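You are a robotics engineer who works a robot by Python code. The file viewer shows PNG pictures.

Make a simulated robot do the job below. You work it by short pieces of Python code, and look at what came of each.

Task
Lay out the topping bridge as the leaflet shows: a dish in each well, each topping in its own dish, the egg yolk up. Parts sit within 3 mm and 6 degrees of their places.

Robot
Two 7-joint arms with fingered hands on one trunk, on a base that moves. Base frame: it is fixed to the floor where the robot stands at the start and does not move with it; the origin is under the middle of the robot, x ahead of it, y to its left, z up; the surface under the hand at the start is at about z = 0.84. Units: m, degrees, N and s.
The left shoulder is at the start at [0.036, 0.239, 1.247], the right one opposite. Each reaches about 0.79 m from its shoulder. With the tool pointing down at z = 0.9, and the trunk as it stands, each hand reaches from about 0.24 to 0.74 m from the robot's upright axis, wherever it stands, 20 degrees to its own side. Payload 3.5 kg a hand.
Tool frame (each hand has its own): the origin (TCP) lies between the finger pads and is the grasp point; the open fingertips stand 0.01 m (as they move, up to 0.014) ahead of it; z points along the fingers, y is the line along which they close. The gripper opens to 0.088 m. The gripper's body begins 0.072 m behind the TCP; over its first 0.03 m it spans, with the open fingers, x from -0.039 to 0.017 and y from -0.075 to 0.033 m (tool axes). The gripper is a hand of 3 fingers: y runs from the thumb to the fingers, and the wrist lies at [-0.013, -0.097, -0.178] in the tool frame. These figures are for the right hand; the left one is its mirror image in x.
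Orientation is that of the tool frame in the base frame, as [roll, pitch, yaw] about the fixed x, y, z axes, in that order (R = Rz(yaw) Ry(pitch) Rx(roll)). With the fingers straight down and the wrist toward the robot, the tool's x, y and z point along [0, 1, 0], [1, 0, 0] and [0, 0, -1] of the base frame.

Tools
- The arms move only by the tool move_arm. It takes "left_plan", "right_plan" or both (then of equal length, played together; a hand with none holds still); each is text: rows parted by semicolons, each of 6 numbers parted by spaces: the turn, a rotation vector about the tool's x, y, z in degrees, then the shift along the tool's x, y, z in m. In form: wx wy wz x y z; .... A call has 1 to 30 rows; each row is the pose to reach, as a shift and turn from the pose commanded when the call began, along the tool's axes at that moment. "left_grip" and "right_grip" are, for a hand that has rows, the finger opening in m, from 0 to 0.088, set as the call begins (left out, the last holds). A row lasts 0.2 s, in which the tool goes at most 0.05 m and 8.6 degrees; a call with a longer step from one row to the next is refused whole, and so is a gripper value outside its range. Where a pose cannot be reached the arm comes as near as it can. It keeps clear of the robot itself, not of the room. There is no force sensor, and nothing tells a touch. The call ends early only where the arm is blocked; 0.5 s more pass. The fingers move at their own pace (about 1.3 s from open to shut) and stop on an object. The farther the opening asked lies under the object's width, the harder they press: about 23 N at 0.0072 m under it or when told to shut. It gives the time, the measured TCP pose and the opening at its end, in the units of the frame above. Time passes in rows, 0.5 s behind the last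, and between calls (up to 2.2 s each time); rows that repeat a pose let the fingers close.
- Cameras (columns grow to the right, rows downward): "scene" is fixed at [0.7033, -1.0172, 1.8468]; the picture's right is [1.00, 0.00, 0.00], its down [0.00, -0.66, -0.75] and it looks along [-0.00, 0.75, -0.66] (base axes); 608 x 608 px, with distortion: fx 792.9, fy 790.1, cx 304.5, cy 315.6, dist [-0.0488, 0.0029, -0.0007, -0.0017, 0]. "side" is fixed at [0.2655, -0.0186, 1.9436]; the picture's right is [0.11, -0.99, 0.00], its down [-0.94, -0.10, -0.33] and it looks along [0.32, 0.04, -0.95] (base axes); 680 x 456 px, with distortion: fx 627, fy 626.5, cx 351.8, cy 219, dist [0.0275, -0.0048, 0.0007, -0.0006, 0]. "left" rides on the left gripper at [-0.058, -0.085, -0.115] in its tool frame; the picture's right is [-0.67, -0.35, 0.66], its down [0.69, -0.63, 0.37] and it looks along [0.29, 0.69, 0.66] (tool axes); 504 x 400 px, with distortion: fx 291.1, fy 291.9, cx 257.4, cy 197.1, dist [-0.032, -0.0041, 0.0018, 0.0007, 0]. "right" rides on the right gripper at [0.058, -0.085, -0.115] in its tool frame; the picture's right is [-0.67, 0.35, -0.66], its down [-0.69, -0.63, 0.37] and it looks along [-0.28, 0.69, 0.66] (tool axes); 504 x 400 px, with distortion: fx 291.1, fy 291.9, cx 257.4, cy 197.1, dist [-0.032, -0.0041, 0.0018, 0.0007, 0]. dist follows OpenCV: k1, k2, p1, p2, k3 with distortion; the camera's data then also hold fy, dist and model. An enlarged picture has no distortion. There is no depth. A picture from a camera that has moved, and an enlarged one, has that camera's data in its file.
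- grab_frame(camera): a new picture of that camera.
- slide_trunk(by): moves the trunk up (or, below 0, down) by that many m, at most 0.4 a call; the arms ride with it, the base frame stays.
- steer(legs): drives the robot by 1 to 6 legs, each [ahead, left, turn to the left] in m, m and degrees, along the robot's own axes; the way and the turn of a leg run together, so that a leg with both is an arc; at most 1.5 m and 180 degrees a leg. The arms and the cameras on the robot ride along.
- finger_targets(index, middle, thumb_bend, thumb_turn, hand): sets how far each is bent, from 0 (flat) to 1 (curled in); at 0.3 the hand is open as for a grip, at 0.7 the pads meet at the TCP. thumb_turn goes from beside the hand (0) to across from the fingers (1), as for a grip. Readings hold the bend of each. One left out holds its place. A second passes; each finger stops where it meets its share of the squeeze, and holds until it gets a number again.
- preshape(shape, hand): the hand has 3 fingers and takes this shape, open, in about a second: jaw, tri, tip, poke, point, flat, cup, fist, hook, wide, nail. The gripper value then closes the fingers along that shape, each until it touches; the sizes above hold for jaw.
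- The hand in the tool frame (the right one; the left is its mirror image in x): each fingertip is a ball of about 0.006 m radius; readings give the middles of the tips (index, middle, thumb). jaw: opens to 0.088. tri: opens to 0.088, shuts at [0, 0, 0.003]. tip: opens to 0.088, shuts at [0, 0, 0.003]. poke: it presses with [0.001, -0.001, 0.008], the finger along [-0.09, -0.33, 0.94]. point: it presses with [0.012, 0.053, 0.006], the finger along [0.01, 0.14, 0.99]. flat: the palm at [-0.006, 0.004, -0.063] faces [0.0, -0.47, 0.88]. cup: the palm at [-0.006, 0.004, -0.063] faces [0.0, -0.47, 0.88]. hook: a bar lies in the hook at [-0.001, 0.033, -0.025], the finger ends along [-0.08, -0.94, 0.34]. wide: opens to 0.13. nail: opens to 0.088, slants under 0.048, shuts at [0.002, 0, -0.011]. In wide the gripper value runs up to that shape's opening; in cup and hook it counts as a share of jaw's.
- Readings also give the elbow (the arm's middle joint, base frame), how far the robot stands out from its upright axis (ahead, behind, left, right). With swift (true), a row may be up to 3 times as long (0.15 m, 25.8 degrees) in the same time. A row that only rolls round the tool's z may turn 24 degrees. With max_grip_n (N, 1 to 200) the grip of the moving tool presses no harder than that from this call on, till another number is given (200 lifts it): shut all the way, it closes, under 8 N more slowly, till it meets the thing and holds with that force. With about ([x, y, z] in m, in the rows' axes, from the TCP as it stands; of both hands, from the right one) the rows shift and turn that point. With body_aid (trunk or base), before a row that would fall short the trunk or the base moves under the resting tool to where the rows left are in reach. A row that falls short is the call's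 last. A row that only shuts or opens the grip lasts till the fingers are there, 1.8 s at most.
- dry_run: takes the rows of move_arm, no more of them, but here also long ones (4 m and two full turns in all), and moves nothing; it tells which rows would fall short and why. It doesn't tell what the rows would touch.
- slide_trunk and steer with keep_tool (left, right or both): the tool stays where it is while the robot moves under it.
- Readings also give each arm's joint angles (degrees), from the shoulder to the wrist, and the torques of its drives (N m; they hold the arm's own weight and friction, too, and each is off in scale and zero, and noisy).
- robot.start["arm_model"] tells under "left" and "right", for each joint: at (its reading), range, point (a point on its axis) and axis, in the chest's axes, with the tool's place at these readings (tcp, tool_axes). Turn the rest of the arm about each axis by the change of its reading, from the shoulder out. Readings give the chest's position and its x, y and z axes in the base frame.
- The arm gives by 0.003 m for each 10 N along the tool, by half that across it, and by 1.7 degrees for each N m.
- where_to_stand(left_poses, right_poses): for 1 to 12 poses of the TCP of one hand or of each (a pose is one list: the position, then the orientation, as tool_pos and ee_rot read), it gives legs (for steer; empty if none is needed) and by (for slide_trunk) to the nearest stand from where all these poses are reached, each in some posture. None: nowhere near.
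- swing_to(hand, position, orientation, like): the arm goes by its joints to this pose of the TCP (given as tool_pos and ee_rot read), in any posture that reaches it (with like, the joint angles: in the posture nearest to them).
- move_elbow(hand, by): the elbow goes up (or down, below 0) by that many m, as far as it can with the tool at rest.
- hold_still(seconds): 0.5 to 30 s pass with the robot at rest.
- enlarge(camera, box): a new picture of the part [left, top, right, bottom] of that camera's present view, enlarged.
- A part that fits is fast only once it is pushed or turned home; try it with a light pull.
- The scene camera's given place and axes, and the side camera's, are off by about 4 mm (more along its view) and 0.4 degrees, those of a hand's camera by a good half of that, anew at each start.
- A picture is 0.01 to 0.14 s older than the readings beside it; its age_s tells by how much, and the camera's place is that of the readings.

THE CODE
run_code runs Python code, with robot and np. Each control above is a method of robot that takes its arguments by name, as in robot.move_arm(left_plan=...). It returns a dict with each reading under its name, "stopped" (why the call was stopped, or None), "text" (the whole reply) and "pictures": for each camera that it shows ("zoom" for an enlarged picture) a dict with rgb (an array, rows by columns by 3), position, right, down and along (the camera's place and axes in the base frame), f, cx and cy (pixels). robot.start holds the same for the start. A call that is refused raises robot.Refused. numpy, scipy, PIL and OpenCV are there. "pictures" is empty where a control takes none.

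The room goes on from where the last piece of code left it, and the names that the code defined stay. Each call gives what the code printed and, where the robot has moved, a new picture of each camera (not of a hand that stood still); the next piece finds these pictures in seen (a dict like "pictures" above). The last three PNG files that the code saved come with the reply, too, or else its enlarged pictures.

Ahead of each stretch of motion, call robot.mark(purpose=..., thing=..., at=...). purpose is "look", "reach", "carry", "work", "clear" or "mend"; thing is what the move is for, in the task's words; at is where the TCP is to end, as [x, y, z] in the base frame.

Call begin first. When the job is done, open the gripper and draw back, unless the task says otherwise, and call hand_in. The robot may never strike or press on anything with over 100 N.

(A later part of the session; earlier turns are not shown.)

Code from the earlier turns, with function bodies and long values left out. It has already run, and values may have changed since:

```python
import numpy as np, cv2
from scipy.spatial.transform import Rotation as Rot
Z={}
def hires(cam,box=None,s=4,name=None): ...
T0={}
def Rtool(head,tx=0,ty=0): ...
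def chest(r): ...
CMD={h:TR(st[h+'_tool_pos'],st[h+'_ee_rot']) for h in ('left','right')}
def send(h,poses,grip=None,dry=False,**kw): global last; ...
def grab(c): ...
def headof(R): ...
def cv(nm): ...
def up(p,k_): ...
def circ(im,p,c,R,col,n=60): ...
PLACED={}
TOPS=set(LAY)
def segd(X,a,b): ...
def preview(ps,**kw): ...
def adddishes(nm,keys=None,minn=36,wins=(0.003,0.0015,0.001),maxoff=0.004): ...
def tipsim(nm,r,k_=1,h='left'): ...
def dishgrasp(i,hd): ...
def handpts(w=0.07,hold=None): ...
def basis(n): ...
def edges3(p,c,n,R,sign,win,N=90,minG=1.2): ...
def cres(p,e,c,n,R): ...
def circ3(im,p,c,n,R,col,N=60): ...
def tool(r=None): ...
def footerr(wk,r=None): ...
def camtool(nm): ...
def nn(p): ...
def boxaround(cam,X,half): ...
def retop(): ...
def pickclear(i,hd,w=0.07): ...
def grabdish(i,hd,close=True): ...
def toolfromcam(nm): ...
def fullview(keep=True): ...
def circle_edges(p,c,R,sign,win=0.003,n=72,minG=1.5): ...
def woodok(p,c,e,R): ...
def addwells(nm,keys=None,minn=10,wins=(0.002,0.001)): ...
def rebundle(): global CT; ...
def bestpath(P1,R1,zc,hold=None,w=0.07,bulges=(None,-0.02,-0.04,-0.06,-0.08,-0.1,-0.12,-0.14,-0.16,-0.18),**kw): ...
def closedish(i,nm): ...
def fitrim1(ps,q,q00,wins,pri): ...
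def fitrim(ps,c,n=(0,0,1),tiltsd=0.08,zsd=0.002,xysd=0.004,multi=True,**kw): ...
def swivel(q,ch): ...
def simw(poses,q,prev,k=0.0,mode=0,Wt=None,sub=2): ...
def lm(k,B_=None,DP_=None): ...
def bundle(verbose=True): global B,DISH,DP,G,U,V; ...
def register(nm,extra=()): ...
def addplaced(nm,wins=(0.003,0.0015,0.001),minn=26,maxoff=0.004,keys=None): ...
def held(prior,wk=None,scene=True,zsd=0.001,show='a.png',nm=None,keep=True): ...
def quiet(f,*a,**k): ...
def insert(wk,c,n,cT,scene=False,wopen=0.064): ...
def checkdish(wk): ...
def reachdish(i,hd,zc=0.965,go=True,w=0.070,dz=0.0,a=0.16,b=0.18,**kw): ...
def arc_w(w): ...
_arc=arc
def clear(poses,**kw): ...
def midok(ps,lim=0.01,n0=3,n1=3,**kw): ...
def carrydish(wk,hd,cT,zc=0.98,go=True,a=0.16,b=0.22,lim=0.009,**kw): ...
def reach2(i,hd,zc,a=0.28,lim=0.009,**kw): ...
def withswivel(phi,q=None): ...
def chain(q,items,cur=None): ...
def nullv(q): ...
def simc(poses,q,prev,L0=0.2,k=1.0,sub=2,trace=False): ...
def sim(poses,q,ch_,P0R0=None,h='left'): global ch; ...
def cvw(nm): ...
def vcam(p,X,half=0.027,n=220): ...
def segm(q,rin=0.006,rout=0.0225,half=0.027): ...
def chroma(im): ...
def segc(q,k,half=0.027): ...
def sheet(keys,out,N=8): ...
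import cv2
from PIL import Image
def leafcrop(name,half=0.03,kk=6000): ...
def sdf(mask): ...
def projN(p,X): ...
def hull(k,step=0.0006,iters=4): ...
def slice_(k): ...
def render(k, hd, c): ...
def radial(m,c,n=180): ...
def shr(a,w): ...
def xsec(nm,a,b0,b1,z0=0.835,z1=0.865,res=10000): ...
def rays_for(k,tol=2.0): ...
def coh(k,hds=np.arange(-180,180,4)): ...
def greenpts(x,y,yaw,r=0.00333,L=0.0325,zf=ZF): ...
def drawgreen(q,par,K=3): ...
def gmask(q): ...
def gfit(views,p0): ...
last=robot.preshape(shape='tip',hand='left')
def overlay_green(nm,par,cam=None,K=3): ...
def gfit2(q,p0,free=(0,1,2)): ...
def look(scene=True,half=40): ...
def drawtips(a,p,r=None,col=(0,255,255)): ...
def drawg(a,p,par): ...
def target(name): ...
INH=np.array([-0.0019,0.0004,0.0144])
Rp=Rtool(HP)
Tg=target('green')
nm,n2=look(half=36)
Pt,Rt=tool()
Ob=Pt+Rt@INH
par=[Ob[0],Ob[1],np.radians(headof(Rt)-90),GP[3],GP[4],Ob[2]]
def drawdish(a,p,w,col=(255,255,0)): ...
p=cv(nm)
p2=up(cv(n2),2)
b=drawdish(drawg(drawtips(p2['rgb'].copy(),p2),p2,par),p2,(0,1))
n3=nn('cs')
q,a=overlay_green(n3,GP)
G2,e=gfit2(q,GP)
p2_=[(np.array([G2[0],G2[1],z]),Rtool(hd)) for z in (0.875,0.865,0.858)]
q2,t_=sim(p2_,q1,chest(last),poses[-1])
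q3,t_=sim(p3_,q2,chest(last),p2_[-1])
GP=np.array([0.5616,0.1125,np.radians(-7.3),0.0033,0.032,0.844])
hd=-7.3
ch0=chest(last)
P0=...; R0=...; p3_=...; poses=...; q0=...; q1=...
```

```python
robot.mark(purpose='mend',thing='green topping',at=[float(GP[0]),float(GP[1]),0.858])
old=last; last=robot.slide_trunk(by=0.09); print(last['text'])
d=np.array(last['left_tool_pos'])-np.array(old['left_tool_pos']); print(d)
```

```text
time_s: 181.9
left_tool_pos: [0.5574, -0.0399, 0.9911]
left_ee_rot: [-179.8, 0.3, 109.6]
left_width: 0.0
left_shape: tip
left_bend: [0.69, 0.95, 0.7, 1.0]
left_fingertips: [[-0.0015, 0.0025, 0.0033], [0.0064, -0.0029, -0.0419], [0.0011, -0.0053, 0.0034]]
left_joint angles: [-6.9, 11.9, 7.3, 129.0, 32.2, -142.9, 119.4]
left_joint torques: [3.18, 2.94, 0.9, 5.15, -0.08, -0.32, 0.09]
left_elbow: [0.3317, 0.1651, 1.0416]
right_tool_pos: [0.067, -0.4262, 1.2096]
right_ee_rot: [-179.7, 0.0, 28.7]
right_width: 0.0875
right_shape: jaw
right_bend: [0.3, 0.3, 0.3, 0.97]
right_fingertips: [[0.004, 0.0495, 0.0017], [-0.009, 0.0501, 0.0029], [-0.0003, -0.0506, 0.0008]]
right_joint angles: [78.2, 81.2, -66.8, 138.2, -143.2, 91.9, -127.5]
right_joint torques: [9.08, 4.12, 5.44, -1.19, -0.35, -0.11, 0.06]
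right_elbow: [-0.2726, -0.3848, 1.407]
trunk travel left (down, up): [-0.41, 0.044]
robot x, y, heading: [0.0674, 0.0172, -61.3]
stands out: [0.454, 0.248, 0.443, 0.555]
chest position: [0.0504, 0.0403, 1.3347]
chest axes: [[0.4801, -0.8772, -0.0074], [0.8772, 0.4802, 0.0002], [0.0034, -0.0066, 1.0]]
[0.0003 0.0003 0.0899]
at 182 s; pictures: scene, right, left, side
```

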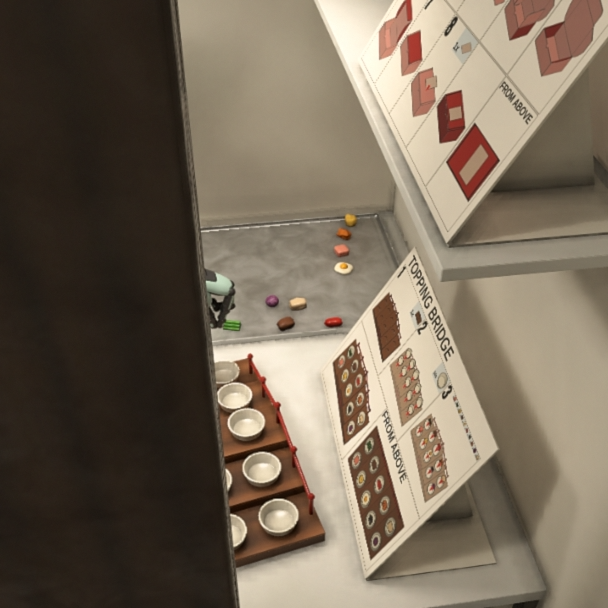

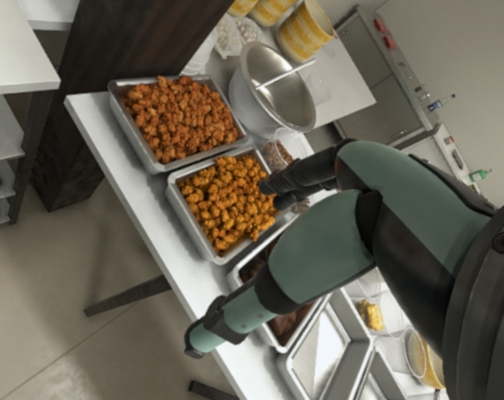

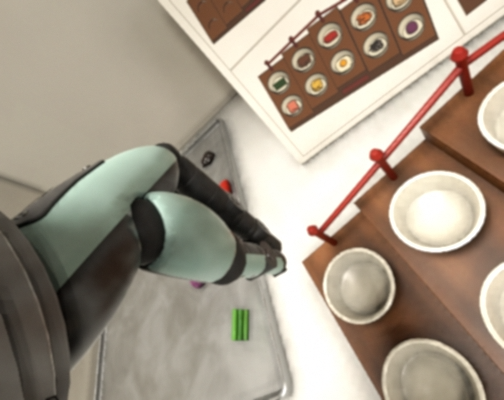

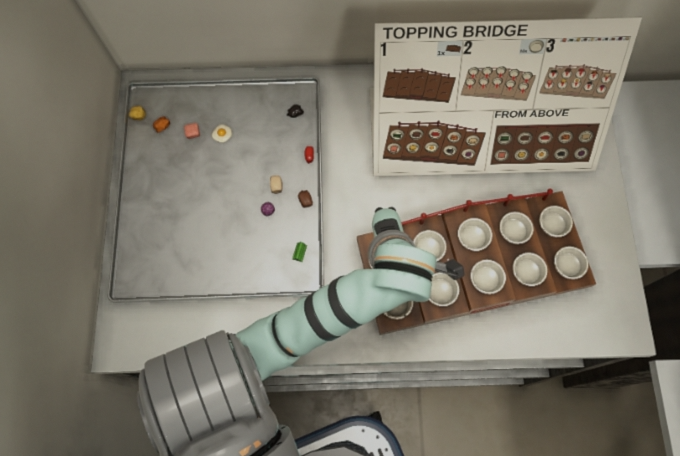

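```python
CMD['left']=(CMD['left'][0]+np.array([0,0,0.09]),CMD['left'][1])
P0,R0=CMD['left']; q0=np.array(last['left_joint angles'])
TY=20; Rk=Rtool(hd,0,TY); Pk=np.array([GP[0],GP[1],0.844+0.012])-Rk@np.array([0,0,0.0035])
def bez(P0,R0,ctrl,P1,R1,n,rs=(0.0,0.85)):
    pts=np.array([P0]+list(ctrl)+[P1]); rv=Rot.from_matrix(R0.T@R1).as_rotvec(); out=[]
    from math import comb
    for i in range(1,n+1):
        t=i/n; s=t*t*(3-2*t)*0.6+0.4*t; m=len(pts)-1
        P=sum(comb(m,j)*s**j*(1-s)**(m-j)*pts[j] for j in range(m+1)); u=np.clip((s-rs[0])/(rs[1]-rs[0]),0,1)
        out.append((P,R0@Rot.from_rotvec(rv*u).as_matrix()))
    return out
Phov=Pk+np.array([0,0,0.022])
poses=bez(P0,R0,[np.array([0.57,0.03,0.95]),Phov+np.array([0,0,0.04])],Phov,Rk,9)
for P,R in poses: print(np.round(P,4),round(headof(R),1))
print(clear(poses,w=0.046,q=q0))
q1,t_=sim(poses+[(Pk,Rk)],q0,chest(last),CMD['left']); print(t_)
p3_=_arc(Pk,Rk,Tg+np.array([0,0,0.025]),Rtool(-70.5,0,TY),0.93,a=0.2,b=0.25,rmin=0.26)
print(sim(p3_,q1,chest(last),(Pk,Rk))[1])
print(send('left',poses,dry=True)['text'])
```

```text
[ 0.5596 -0.0265  0.9834] 17.5
[ 0.562  -0.0051  0.9718] 14.3
[0.5637 0.0212 0.9581] 10.4
[0.5643 0.0488 0.9433] 6.0
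[0.5638 0.0739 0.9283] 1.4
[0.5629 0.0932 0.9137] -2.9
[0.562  0.1051 0.9002] -6.8
[0.5615 0.1103 0.889 ] -7.3
[0.5614 0.1113 0.8813] -7.3
[('green', 0.0127, 8.0), ('table', 0.0273, 8.0)]
q -31 43 -10 115 19 -95 102 | E a0.43 b0.27 z1.14 | zmin 1.043 bmax 0.279 err 0.0000 margin 16(j4) rows 10
q -15 64 -29 116 13 -54 60 | E a0.53 b0.21 z1.20 | zmin 1.141 bmax 0.283 err 0.0000 margin 15(j4) rows 15
Traceback (most recent call last):
  File "code111", line 19, in <module>
    print(send('left',poses,dry=True)['text'])
          ~~~~~~~~~~~~~~~~~~~~~~~~~~~^^^^^^^^
TypeError: string indices must be integers, not 'str'
at 184 s; pictures: scene, side
```

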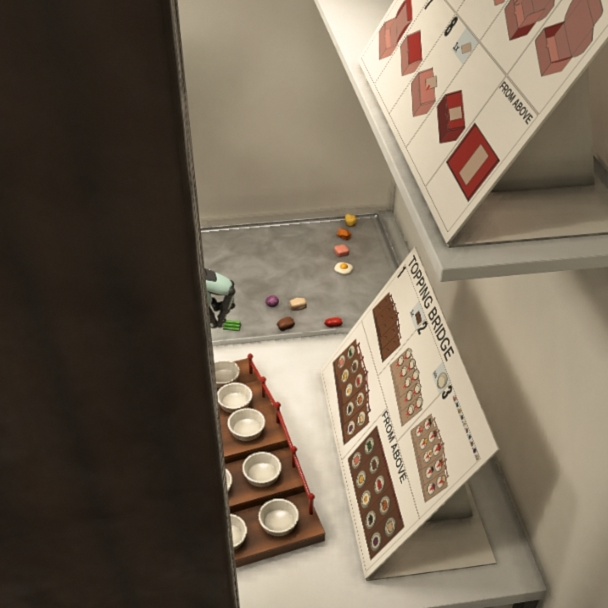

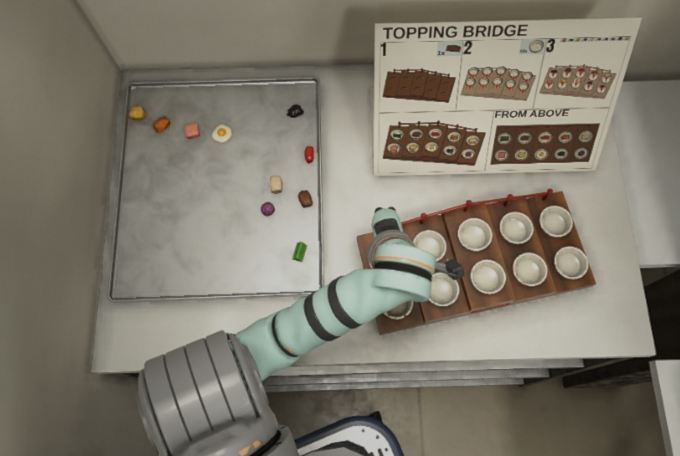

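```python
r=send('left',poses,grip=0.046)
nm,n2=look(half=30)
def both(nm,n2,fn,out='a3.png'):
    p=cv(nm); a=fn(drawtips(p['rgb'].copy(),p),p)
    p2=up(cv(n2),2); b=fn(drawtips(p2['rgb'].copy(),p2),p2)
    H=max(a.shape[0],b.shape[0]); pad=lambda x:np.pad(x,((0,H-x.shape[0]),(0,0),(0,0)))
    Image.fromarray(np.hstack([pad(a),pad(b)])).save(out)
both(nm,n2,lambda a,p:drawg(a,p,GP))
```

```text
t 189.1 stopped None pos [0.5598 0.1127 0.8819] rot [180.0, -19.9, 82.6] w 0.0446
  q [-34.1, 43.2, -7.5, 120.2, 21.9, -98.7, 101.6] elbow a0.430 b0.281 z1.148 chest [0.0508, 0.0399, 1.3354]
  err mm [-1.6479  1.3874  0.6111] deg [-0.0992  0.0128 -0.1   ] tips [[0.0006, 0.0288, 0.0045], [0.007, -0.0032, -0.0392], [0.0006, -0.0292, 0.0023]]
H84 sc85
at 189 s; pictures: scene, left, side, a1.png, a2.png, a3.png
```

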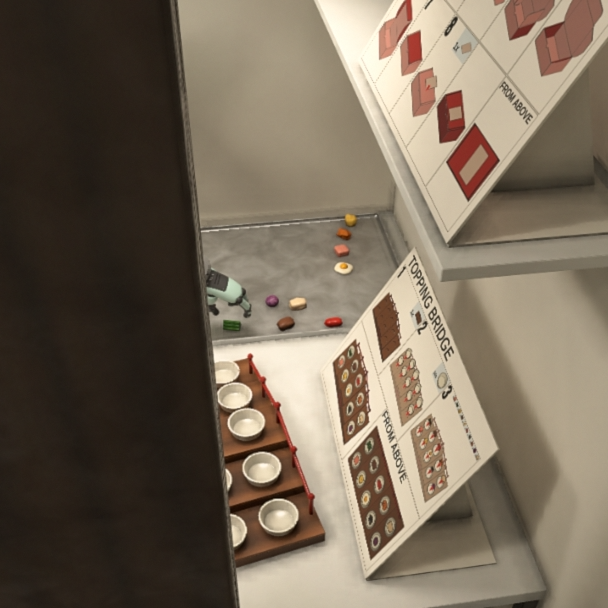

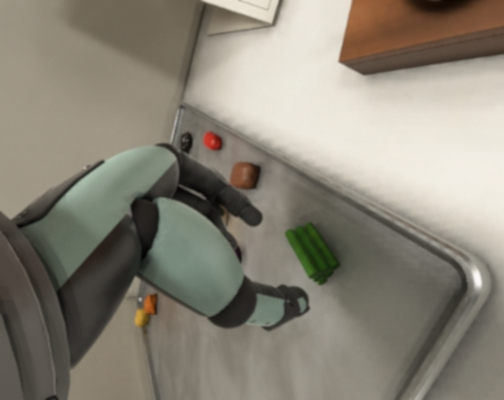

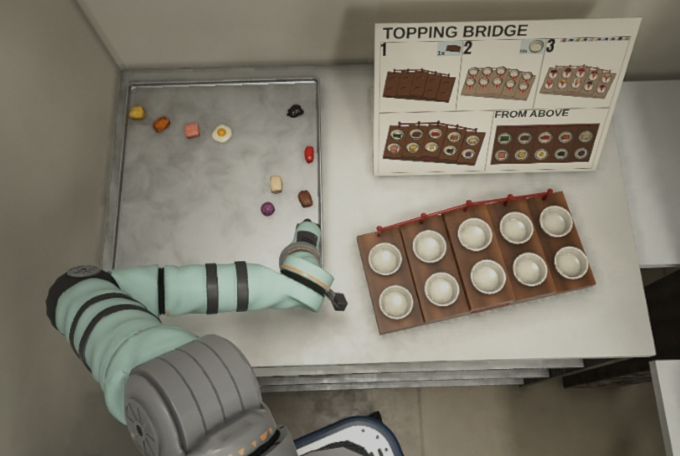

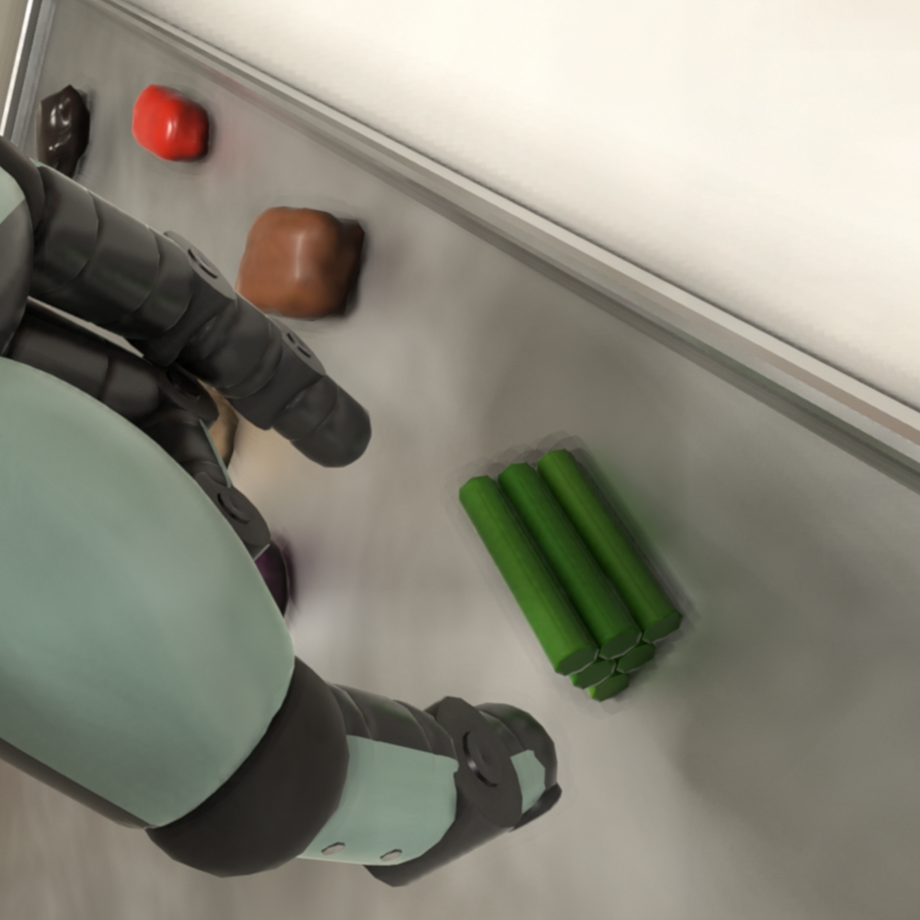

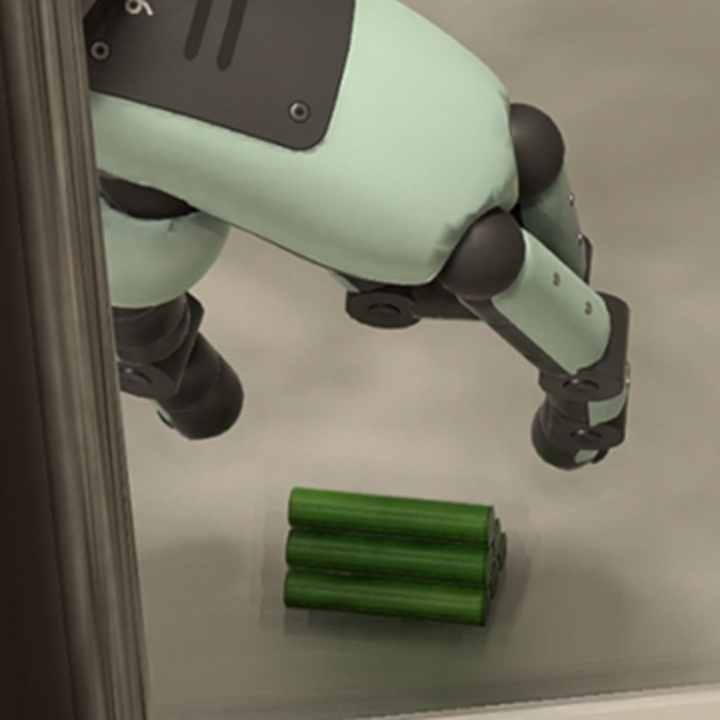

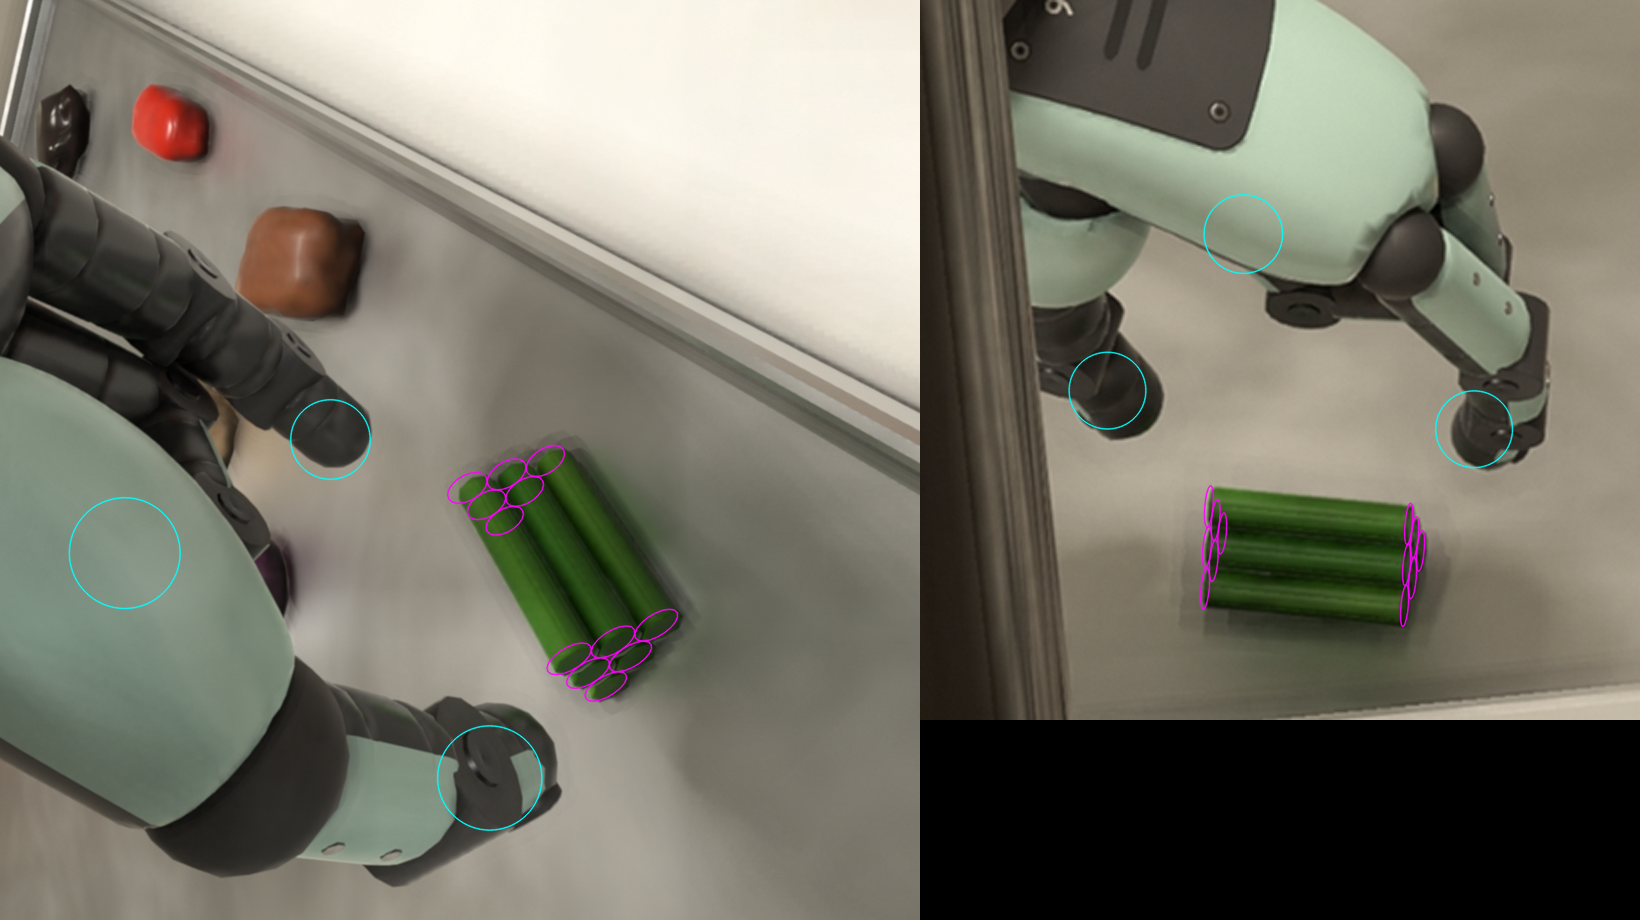

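```python
q=vcam(cv(nm),np.array([GP[0],GP[1],0.852])); Gh,e=gfit2(q,GP,free=(0,1,2,5)); print('hand',np.round(Gh,4),np.degrees(Gh[2]),e)
Gh,e=gfit2(q,GP,free=(0,1)); print('hand',np.round(Gh,4),np.degrees(Gh[2]),e)
q2=vcam(cv(n2),np.array([GP[0],GP[1],0.852])); Gs,e=gfit2(q2,GP,free=(0,1,2)); print('scene',np.round(Gs,4),np.degrees(Gs[2]),e)
p=dict(cv(nm)); p['position']=np.array(p['position'])+np.r_[GP[:2]-Gh[:2],0]; p2=up(cv(n2),2)
def tri2(ps,uvs):
    A=np.zeros((3,3)); b=np.zeros(3)
    for p_,uv in zip(ps,uvs):
        d=np.array(p_['along'])+(uv[0]-p_['cx'])/p_['f']*np.array(p_['right'])+(uv[1]-p_['cy'])/p_['f']*np.array(p_['down']); d/=np.linalg.norm(d); M=np.eye(3)-np.outer(d,d); A+=M; b+=M@np.array(p_['position'])
    X=np.linalg.solve(A,b); return X,[np.round(projN(p_,X[None])[0]-uv,1) for p_,uv in zip(ps,uvs)]
Xi,e1=tri2([p,p2],[(338,433),(569,432)]); Xt,e2=tri2([p,p2],[(509,749),(203,398)])
Pt,Rt=tool(); print(Xi,e1,Xt,e2); print('tool frame',Rt.T@(Xi-Pt),Rt.T@(Xt-Pt)); print('mid',(Xi+Xt)/2,'want',np.r_[GP[:2],0.856+0.022])
```

```text
hand [ 0.5597  0.1111 -0.1423  0.0033  0.032   0.8441] -8.15307222396803 3.9719779364213776
hand [ 0.5598  0.1112 -0.1274  0.0033  0.032   0.844 ] -7.300000000000001 4.053761277121625
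scene [ 0.5626  0.1088 -0.0928  0.0033  0.032   0.844 ] -5.317570286369181 15.879927812098439
[0.5909 0.1116 0.8766] [array([-0.5,  0.2]), array([-0.1,  0.5])] [0.5335 0.1158 0.8792] [array([-5.6,  2.3]), array([-0.7,  4.4])]
tool frame [0.001  0.031  0.0059] [-0.0013 -0.0265  0.0025]
mid [0.5622 0.1137 0.8779] want [0.5616 0.1125 0.878 ]
at 189 s; pictures: none, as the robot has not moved
```

```python
P0,R0=CMD['left']; d=np.array([-0.0004,-0.001,-0.022])
r=send('left',[(P0+d*s,R0) for s in (0.3,0.7,0.93,1.0)])
r=send('left',[CMD['left']],grip=0.0,max_grip_n=3)
w1=last['left_width']; P0,R0=CMD['left']
nm0=nn('H'); hires('left',[225,195,345,315],6,nm0)
if 0.026<w1<0.035:
    r=send('left',[(P0+np.array([0,0,z]),R0) for z in (0.004,0.012,0.02)])
nm=nn('H'); hires('left',[225,195,345,315],6,nm)
Image.fromarray(np.hstack([Z[nm0]['rgb'],Z[nm]['rgb']])).save('a1.png')
P,R=tool(); n2=nn('sc'); hires('scene',boxaround('scene',P,25),6,n2); Image.fromarray(up(Z[n2],2)['rgb']).save('a2.png'); print(nm0,nm,n2)
```

```text
t 190.1 stopped None pos [0.56   0.1114 0.8602] rot [179.9, -20.0, 82.7] w 0.0446
  q [-32.2, 42.8, -10.9, 115.5, 18.8, -95.3, 102.7] elbow a0.429 b0.274 z1.141 chest [0.0515, 0.0403, 1.3377]
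  err mm [-1.0479  1.0874  0.9111] deg [-0.0119 -0.0932 -0.0342] tips [[0.0006, 0.0288, 0.0045], [0.007, -0.0032, -0.0392], [0.0006, -0.0292, 0.0023]]
t 191.5 stopped None pos [0.5599 0.1114 0.8604] rot [179.9, -20.0, 82.6] w 0.0259
  q [-32.3, 42.8, -10.8, 115.5, 18.8, -95.3, 102.7] elbow a0.429 b0.274 z1.141 chest [0.0515, 0.0403, 1.3377]
  err mm [-1.1479  1.0874  1.1111] deg [-0.012  -0.0932 -0.1342] tips [[0.0003, 0.0191, 0.0044], [0.0065, -0.0037, -0.043], [0.0, -0.0215, 0.0021]]
H86 H87 sc88
at 192 s; pictures: scene, left, side, a1.png, a2.png
```

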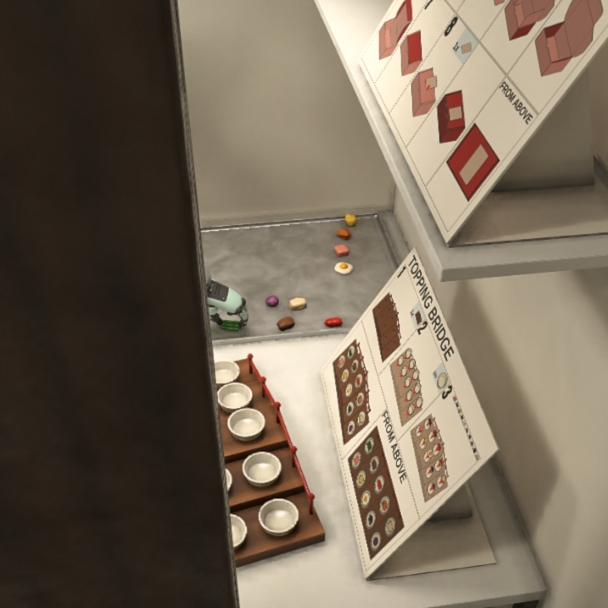

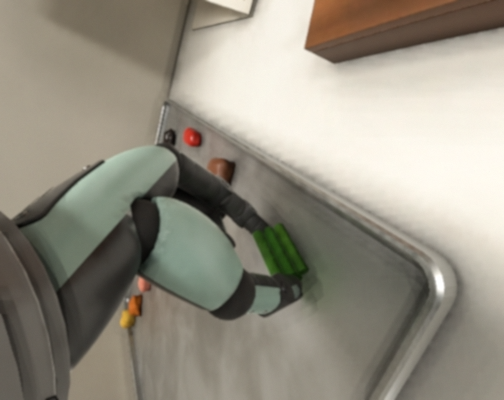

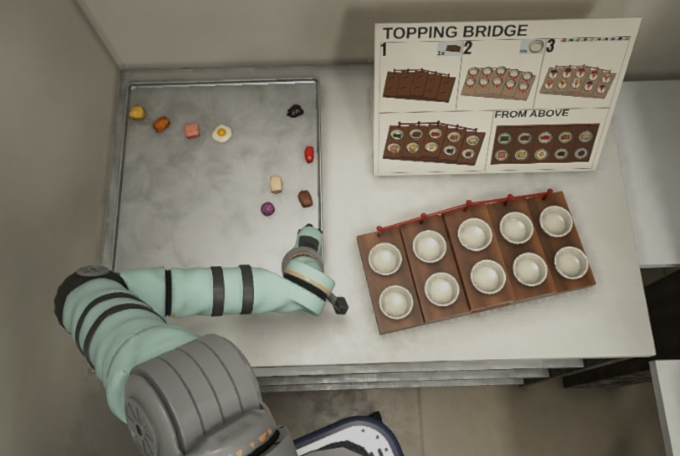

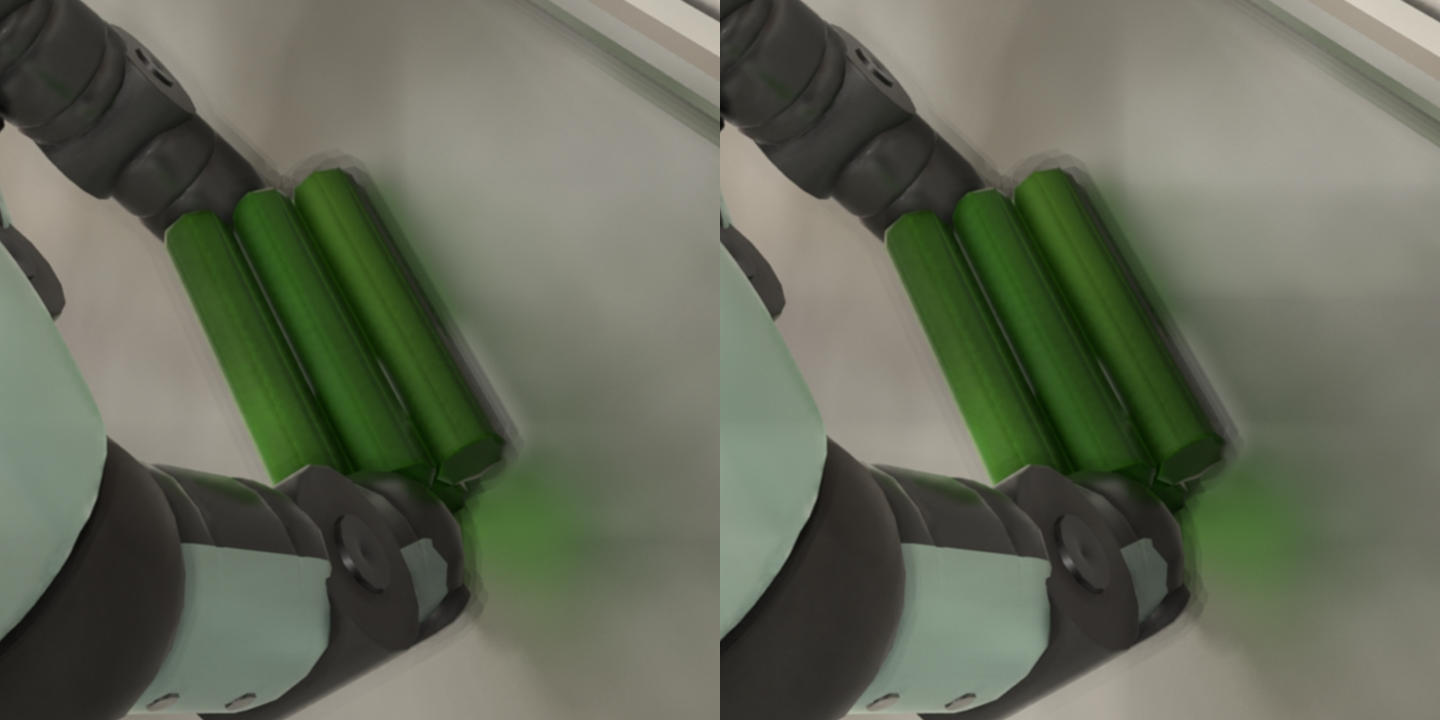

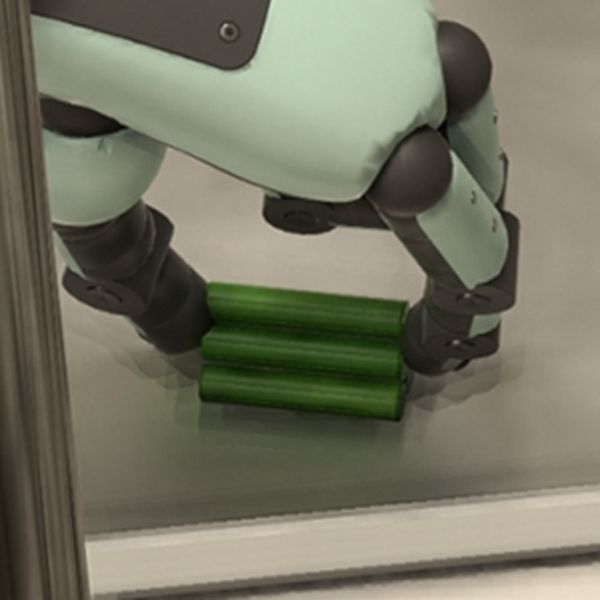

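```python
P0,R0=CMD['left']
r=send('left',[(P0+np.array([0,0,z]),R0) for z in (0.004,0.012,0.02)])
nm=nn('H'); hires('left',[225,195,345,315],6,nm)
Image.fromarray(np.hstack([Z[nm0]['rgb'],Z[nm]['rgb']])).save('a1.png')
P,R=tool(); n2=nn('sc'); hires('scene',boxaround('scene',P,25),6,n2); Image.fromarray(up(Z[n2],2)['rgb']).save('a2.png'); print(nm0,nm,n2)
```

```text
t 192.5 stopped None pos [0.5613 0.1105 0.8783] rot [179.9, -19.9, 82.6] w 0.0261
  q [-33.7, 43.0, -8.1, 119.5, 21.4, -98.3, 101.7] elbow a0.430 b0.275 z1.148 chest [0.0514, 0.0404, 1.3377]
  err mm [ 0.2521  0.1874 -0.9889] deg [-0.1112 -0.0804 -0.1341] tips [[0.0003, 0.0191, 0.0044], [0.0066, -0.0031, -0.0438], [0.0, -0.0215, 0.0021]]
H86 H89 sc90
at 192 s; pictures: scene, left, side, a1.png, a2.png
```

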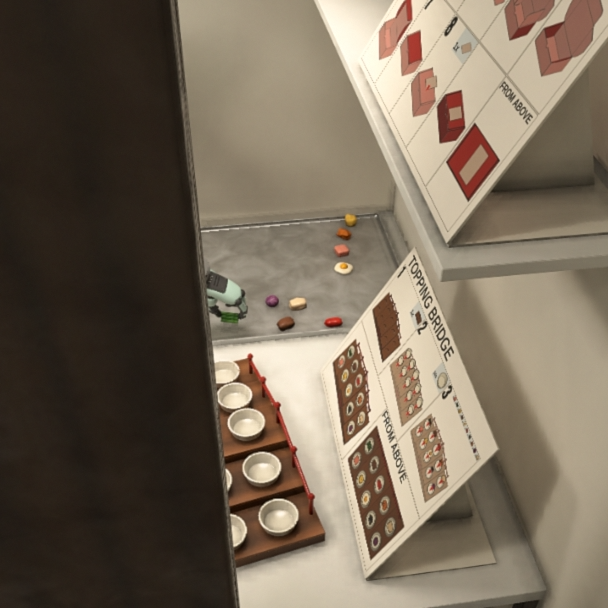

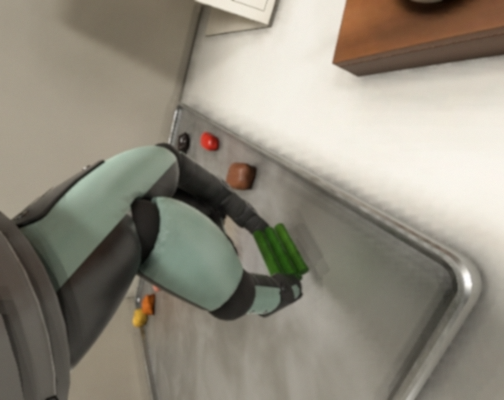

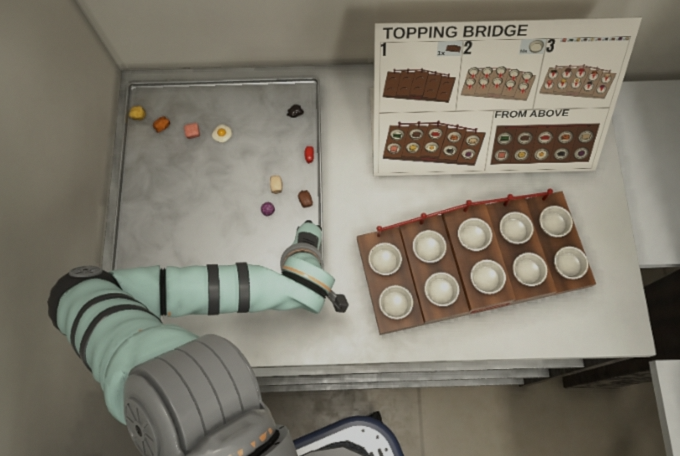

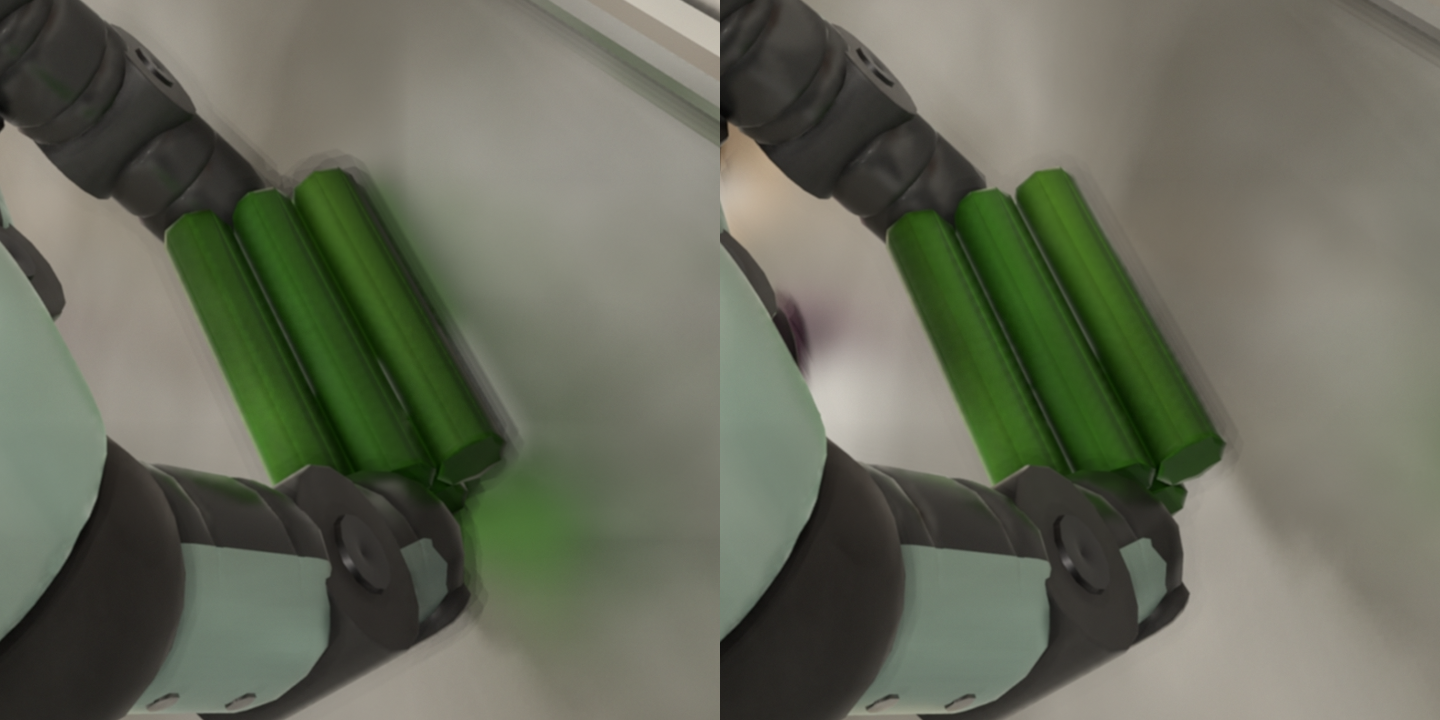

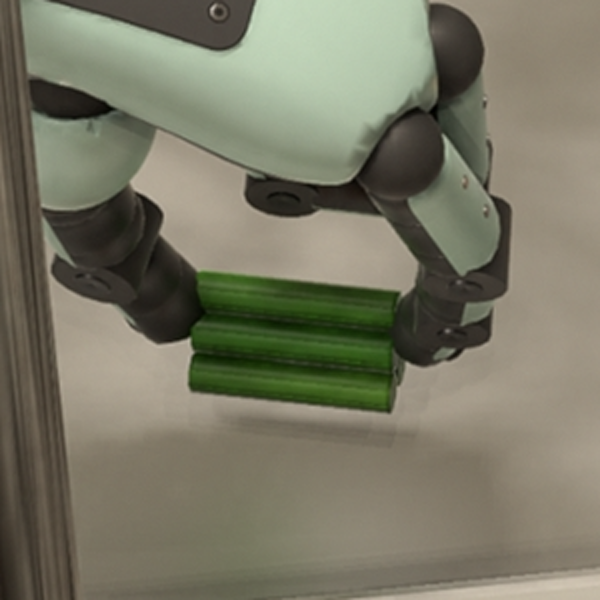

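```python
p=cv(nm); p2=up(cv(n2),2); Pt,Rt=tool()
X,e=tri2([p,p2],[(470,459),(192,373)]); yaw=np.radians(-8); d_=np.array([np.cos(yaw),np.sin(yaw),0]); n_=np.array([-d_[1],d_[0],0])
Ob=X+0.016*d_+0.0066*n_-np.array([0,0,0.0033]); print(X,e,Ob,Rt.T@(Ob-Pt))
par=[Ob[0],Ob[1],yaw,0.0033,0.032,Ob[2]]
both(nm,n2,lambda a,p:drawg(a,p,par))
INH=Rt.T@(Ob-Pt)
Rp=Rtool(-70.5+0.6,0,TY); Ph=Tg-Rp@INH+np.array([0,0,0.024])
P0,R0=CMD['left']; q0=np.array(last['left_joint angles'])
poses=_arc(P0,R0,Ph,Rp,0.935,a=0.15,b=0.25,rmin=0.26)
for P,R in poses: print(np.round(P,4),round(headof(R),1))
TOPS.discard('green')
print(clear(poses,w=0.03,q=q0)); print(sim(poses,q0,chest(last),CMD['left'])[1])
```

```text
[0.5429 0.109  0.8667] [array([ 3.7, -1.3]), array([ 0.5, -2. ])] [0.5597 0.1133 0.8634] [-0.0026 -0.002   0.0149]
[0.561  0.1103 0.8855] -7.3
[0.561  0.1099 0.8989] -7.5
[0.5608 0.0973 0.917 ] -12.9
[0.5605 0.0823 0.9268] -19.4
[0.5603 0.0673 0.9325] -25.8
[0.56   0.0521 0.9349] -32.3
[0.5598 0.0366 0.935 ] -38.7
[0.5595 0.0208 0.935 ] -45.2
[0.5591 0.0045 0.935 ] -51.6
[ 0.5585 -0.0123  0.935 ] -58.1
[ 0.5576 -0.0297  0.933 ] -64.5
[ 0.5566 -0.0447  0.9215] -69.9
[ 0.5566 -0.0447  0.908 ] -69.9
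[ 0.5566 -0.0447  0.9018] -69.9
[('W01', 0.0128, 13.0), ('W11', 0.0149, 13.0), ('bridge', 0.0182, 13.0)]
q -16 64 -28 119 15 -57 60 | E a0.53 b0.21 z1.20 | zmin 1.145 bmax 0.282 err 0.0000 margin 15(j4) rows 14
at 192 s; pictures: a3.png
```

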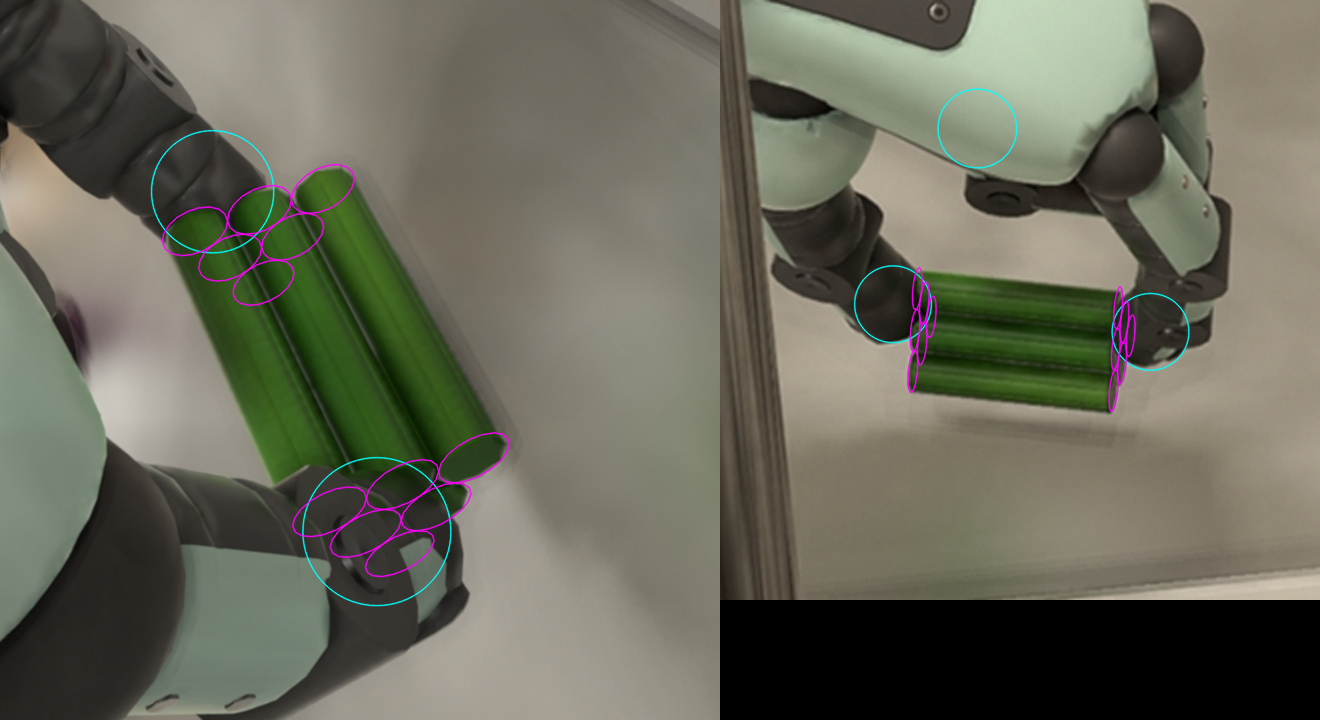

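```python
robot.mark(purpose='carry',thing='green topping',at=[float(x) for x in (Tg-Rp@INH+np.array([0,0,0.009]))])
r=send('left',poses)
nm,n2=look(half=30)
Pt,Rt=tool(); Ob=Pt+Rt@INH; par=[Ob[0],Ob[1],np.radians(headof(Rt)-0.6),GP[3],GP[4],Ob[2]]
both(nm,n2,lambda a,p:drawdish(drawg(a,p,par),p,(0,1))); print(Ob-Tg)
```

```text
t 195.6 stopped None pos [ 0.5557 -0.0452  0.9034] rot [179.9, -20.2, 20.0] w 0.024
  q [-17.0, 65.0, -27.8, 120.2, 14.8, -57.8, 61.0] elbow a0.530 b0.213 z1.203 chest [0.0519, 0.0401, 1.3374]
  err mm [-0.8789 -0.5131  1.5566] deg [-0.0196 -0.2201 -0.1344] tips [[0.0003, 0.0191, 0.0044], [0.007, -0.0028, -0.0451], [-0.0011, -0.022, 0.0033]]
H91 sc92
[-0.0008 -0.0005  0.0256]
at 196 s; pictures: scene, left, side, a1.png, a2.png, a3.png
```

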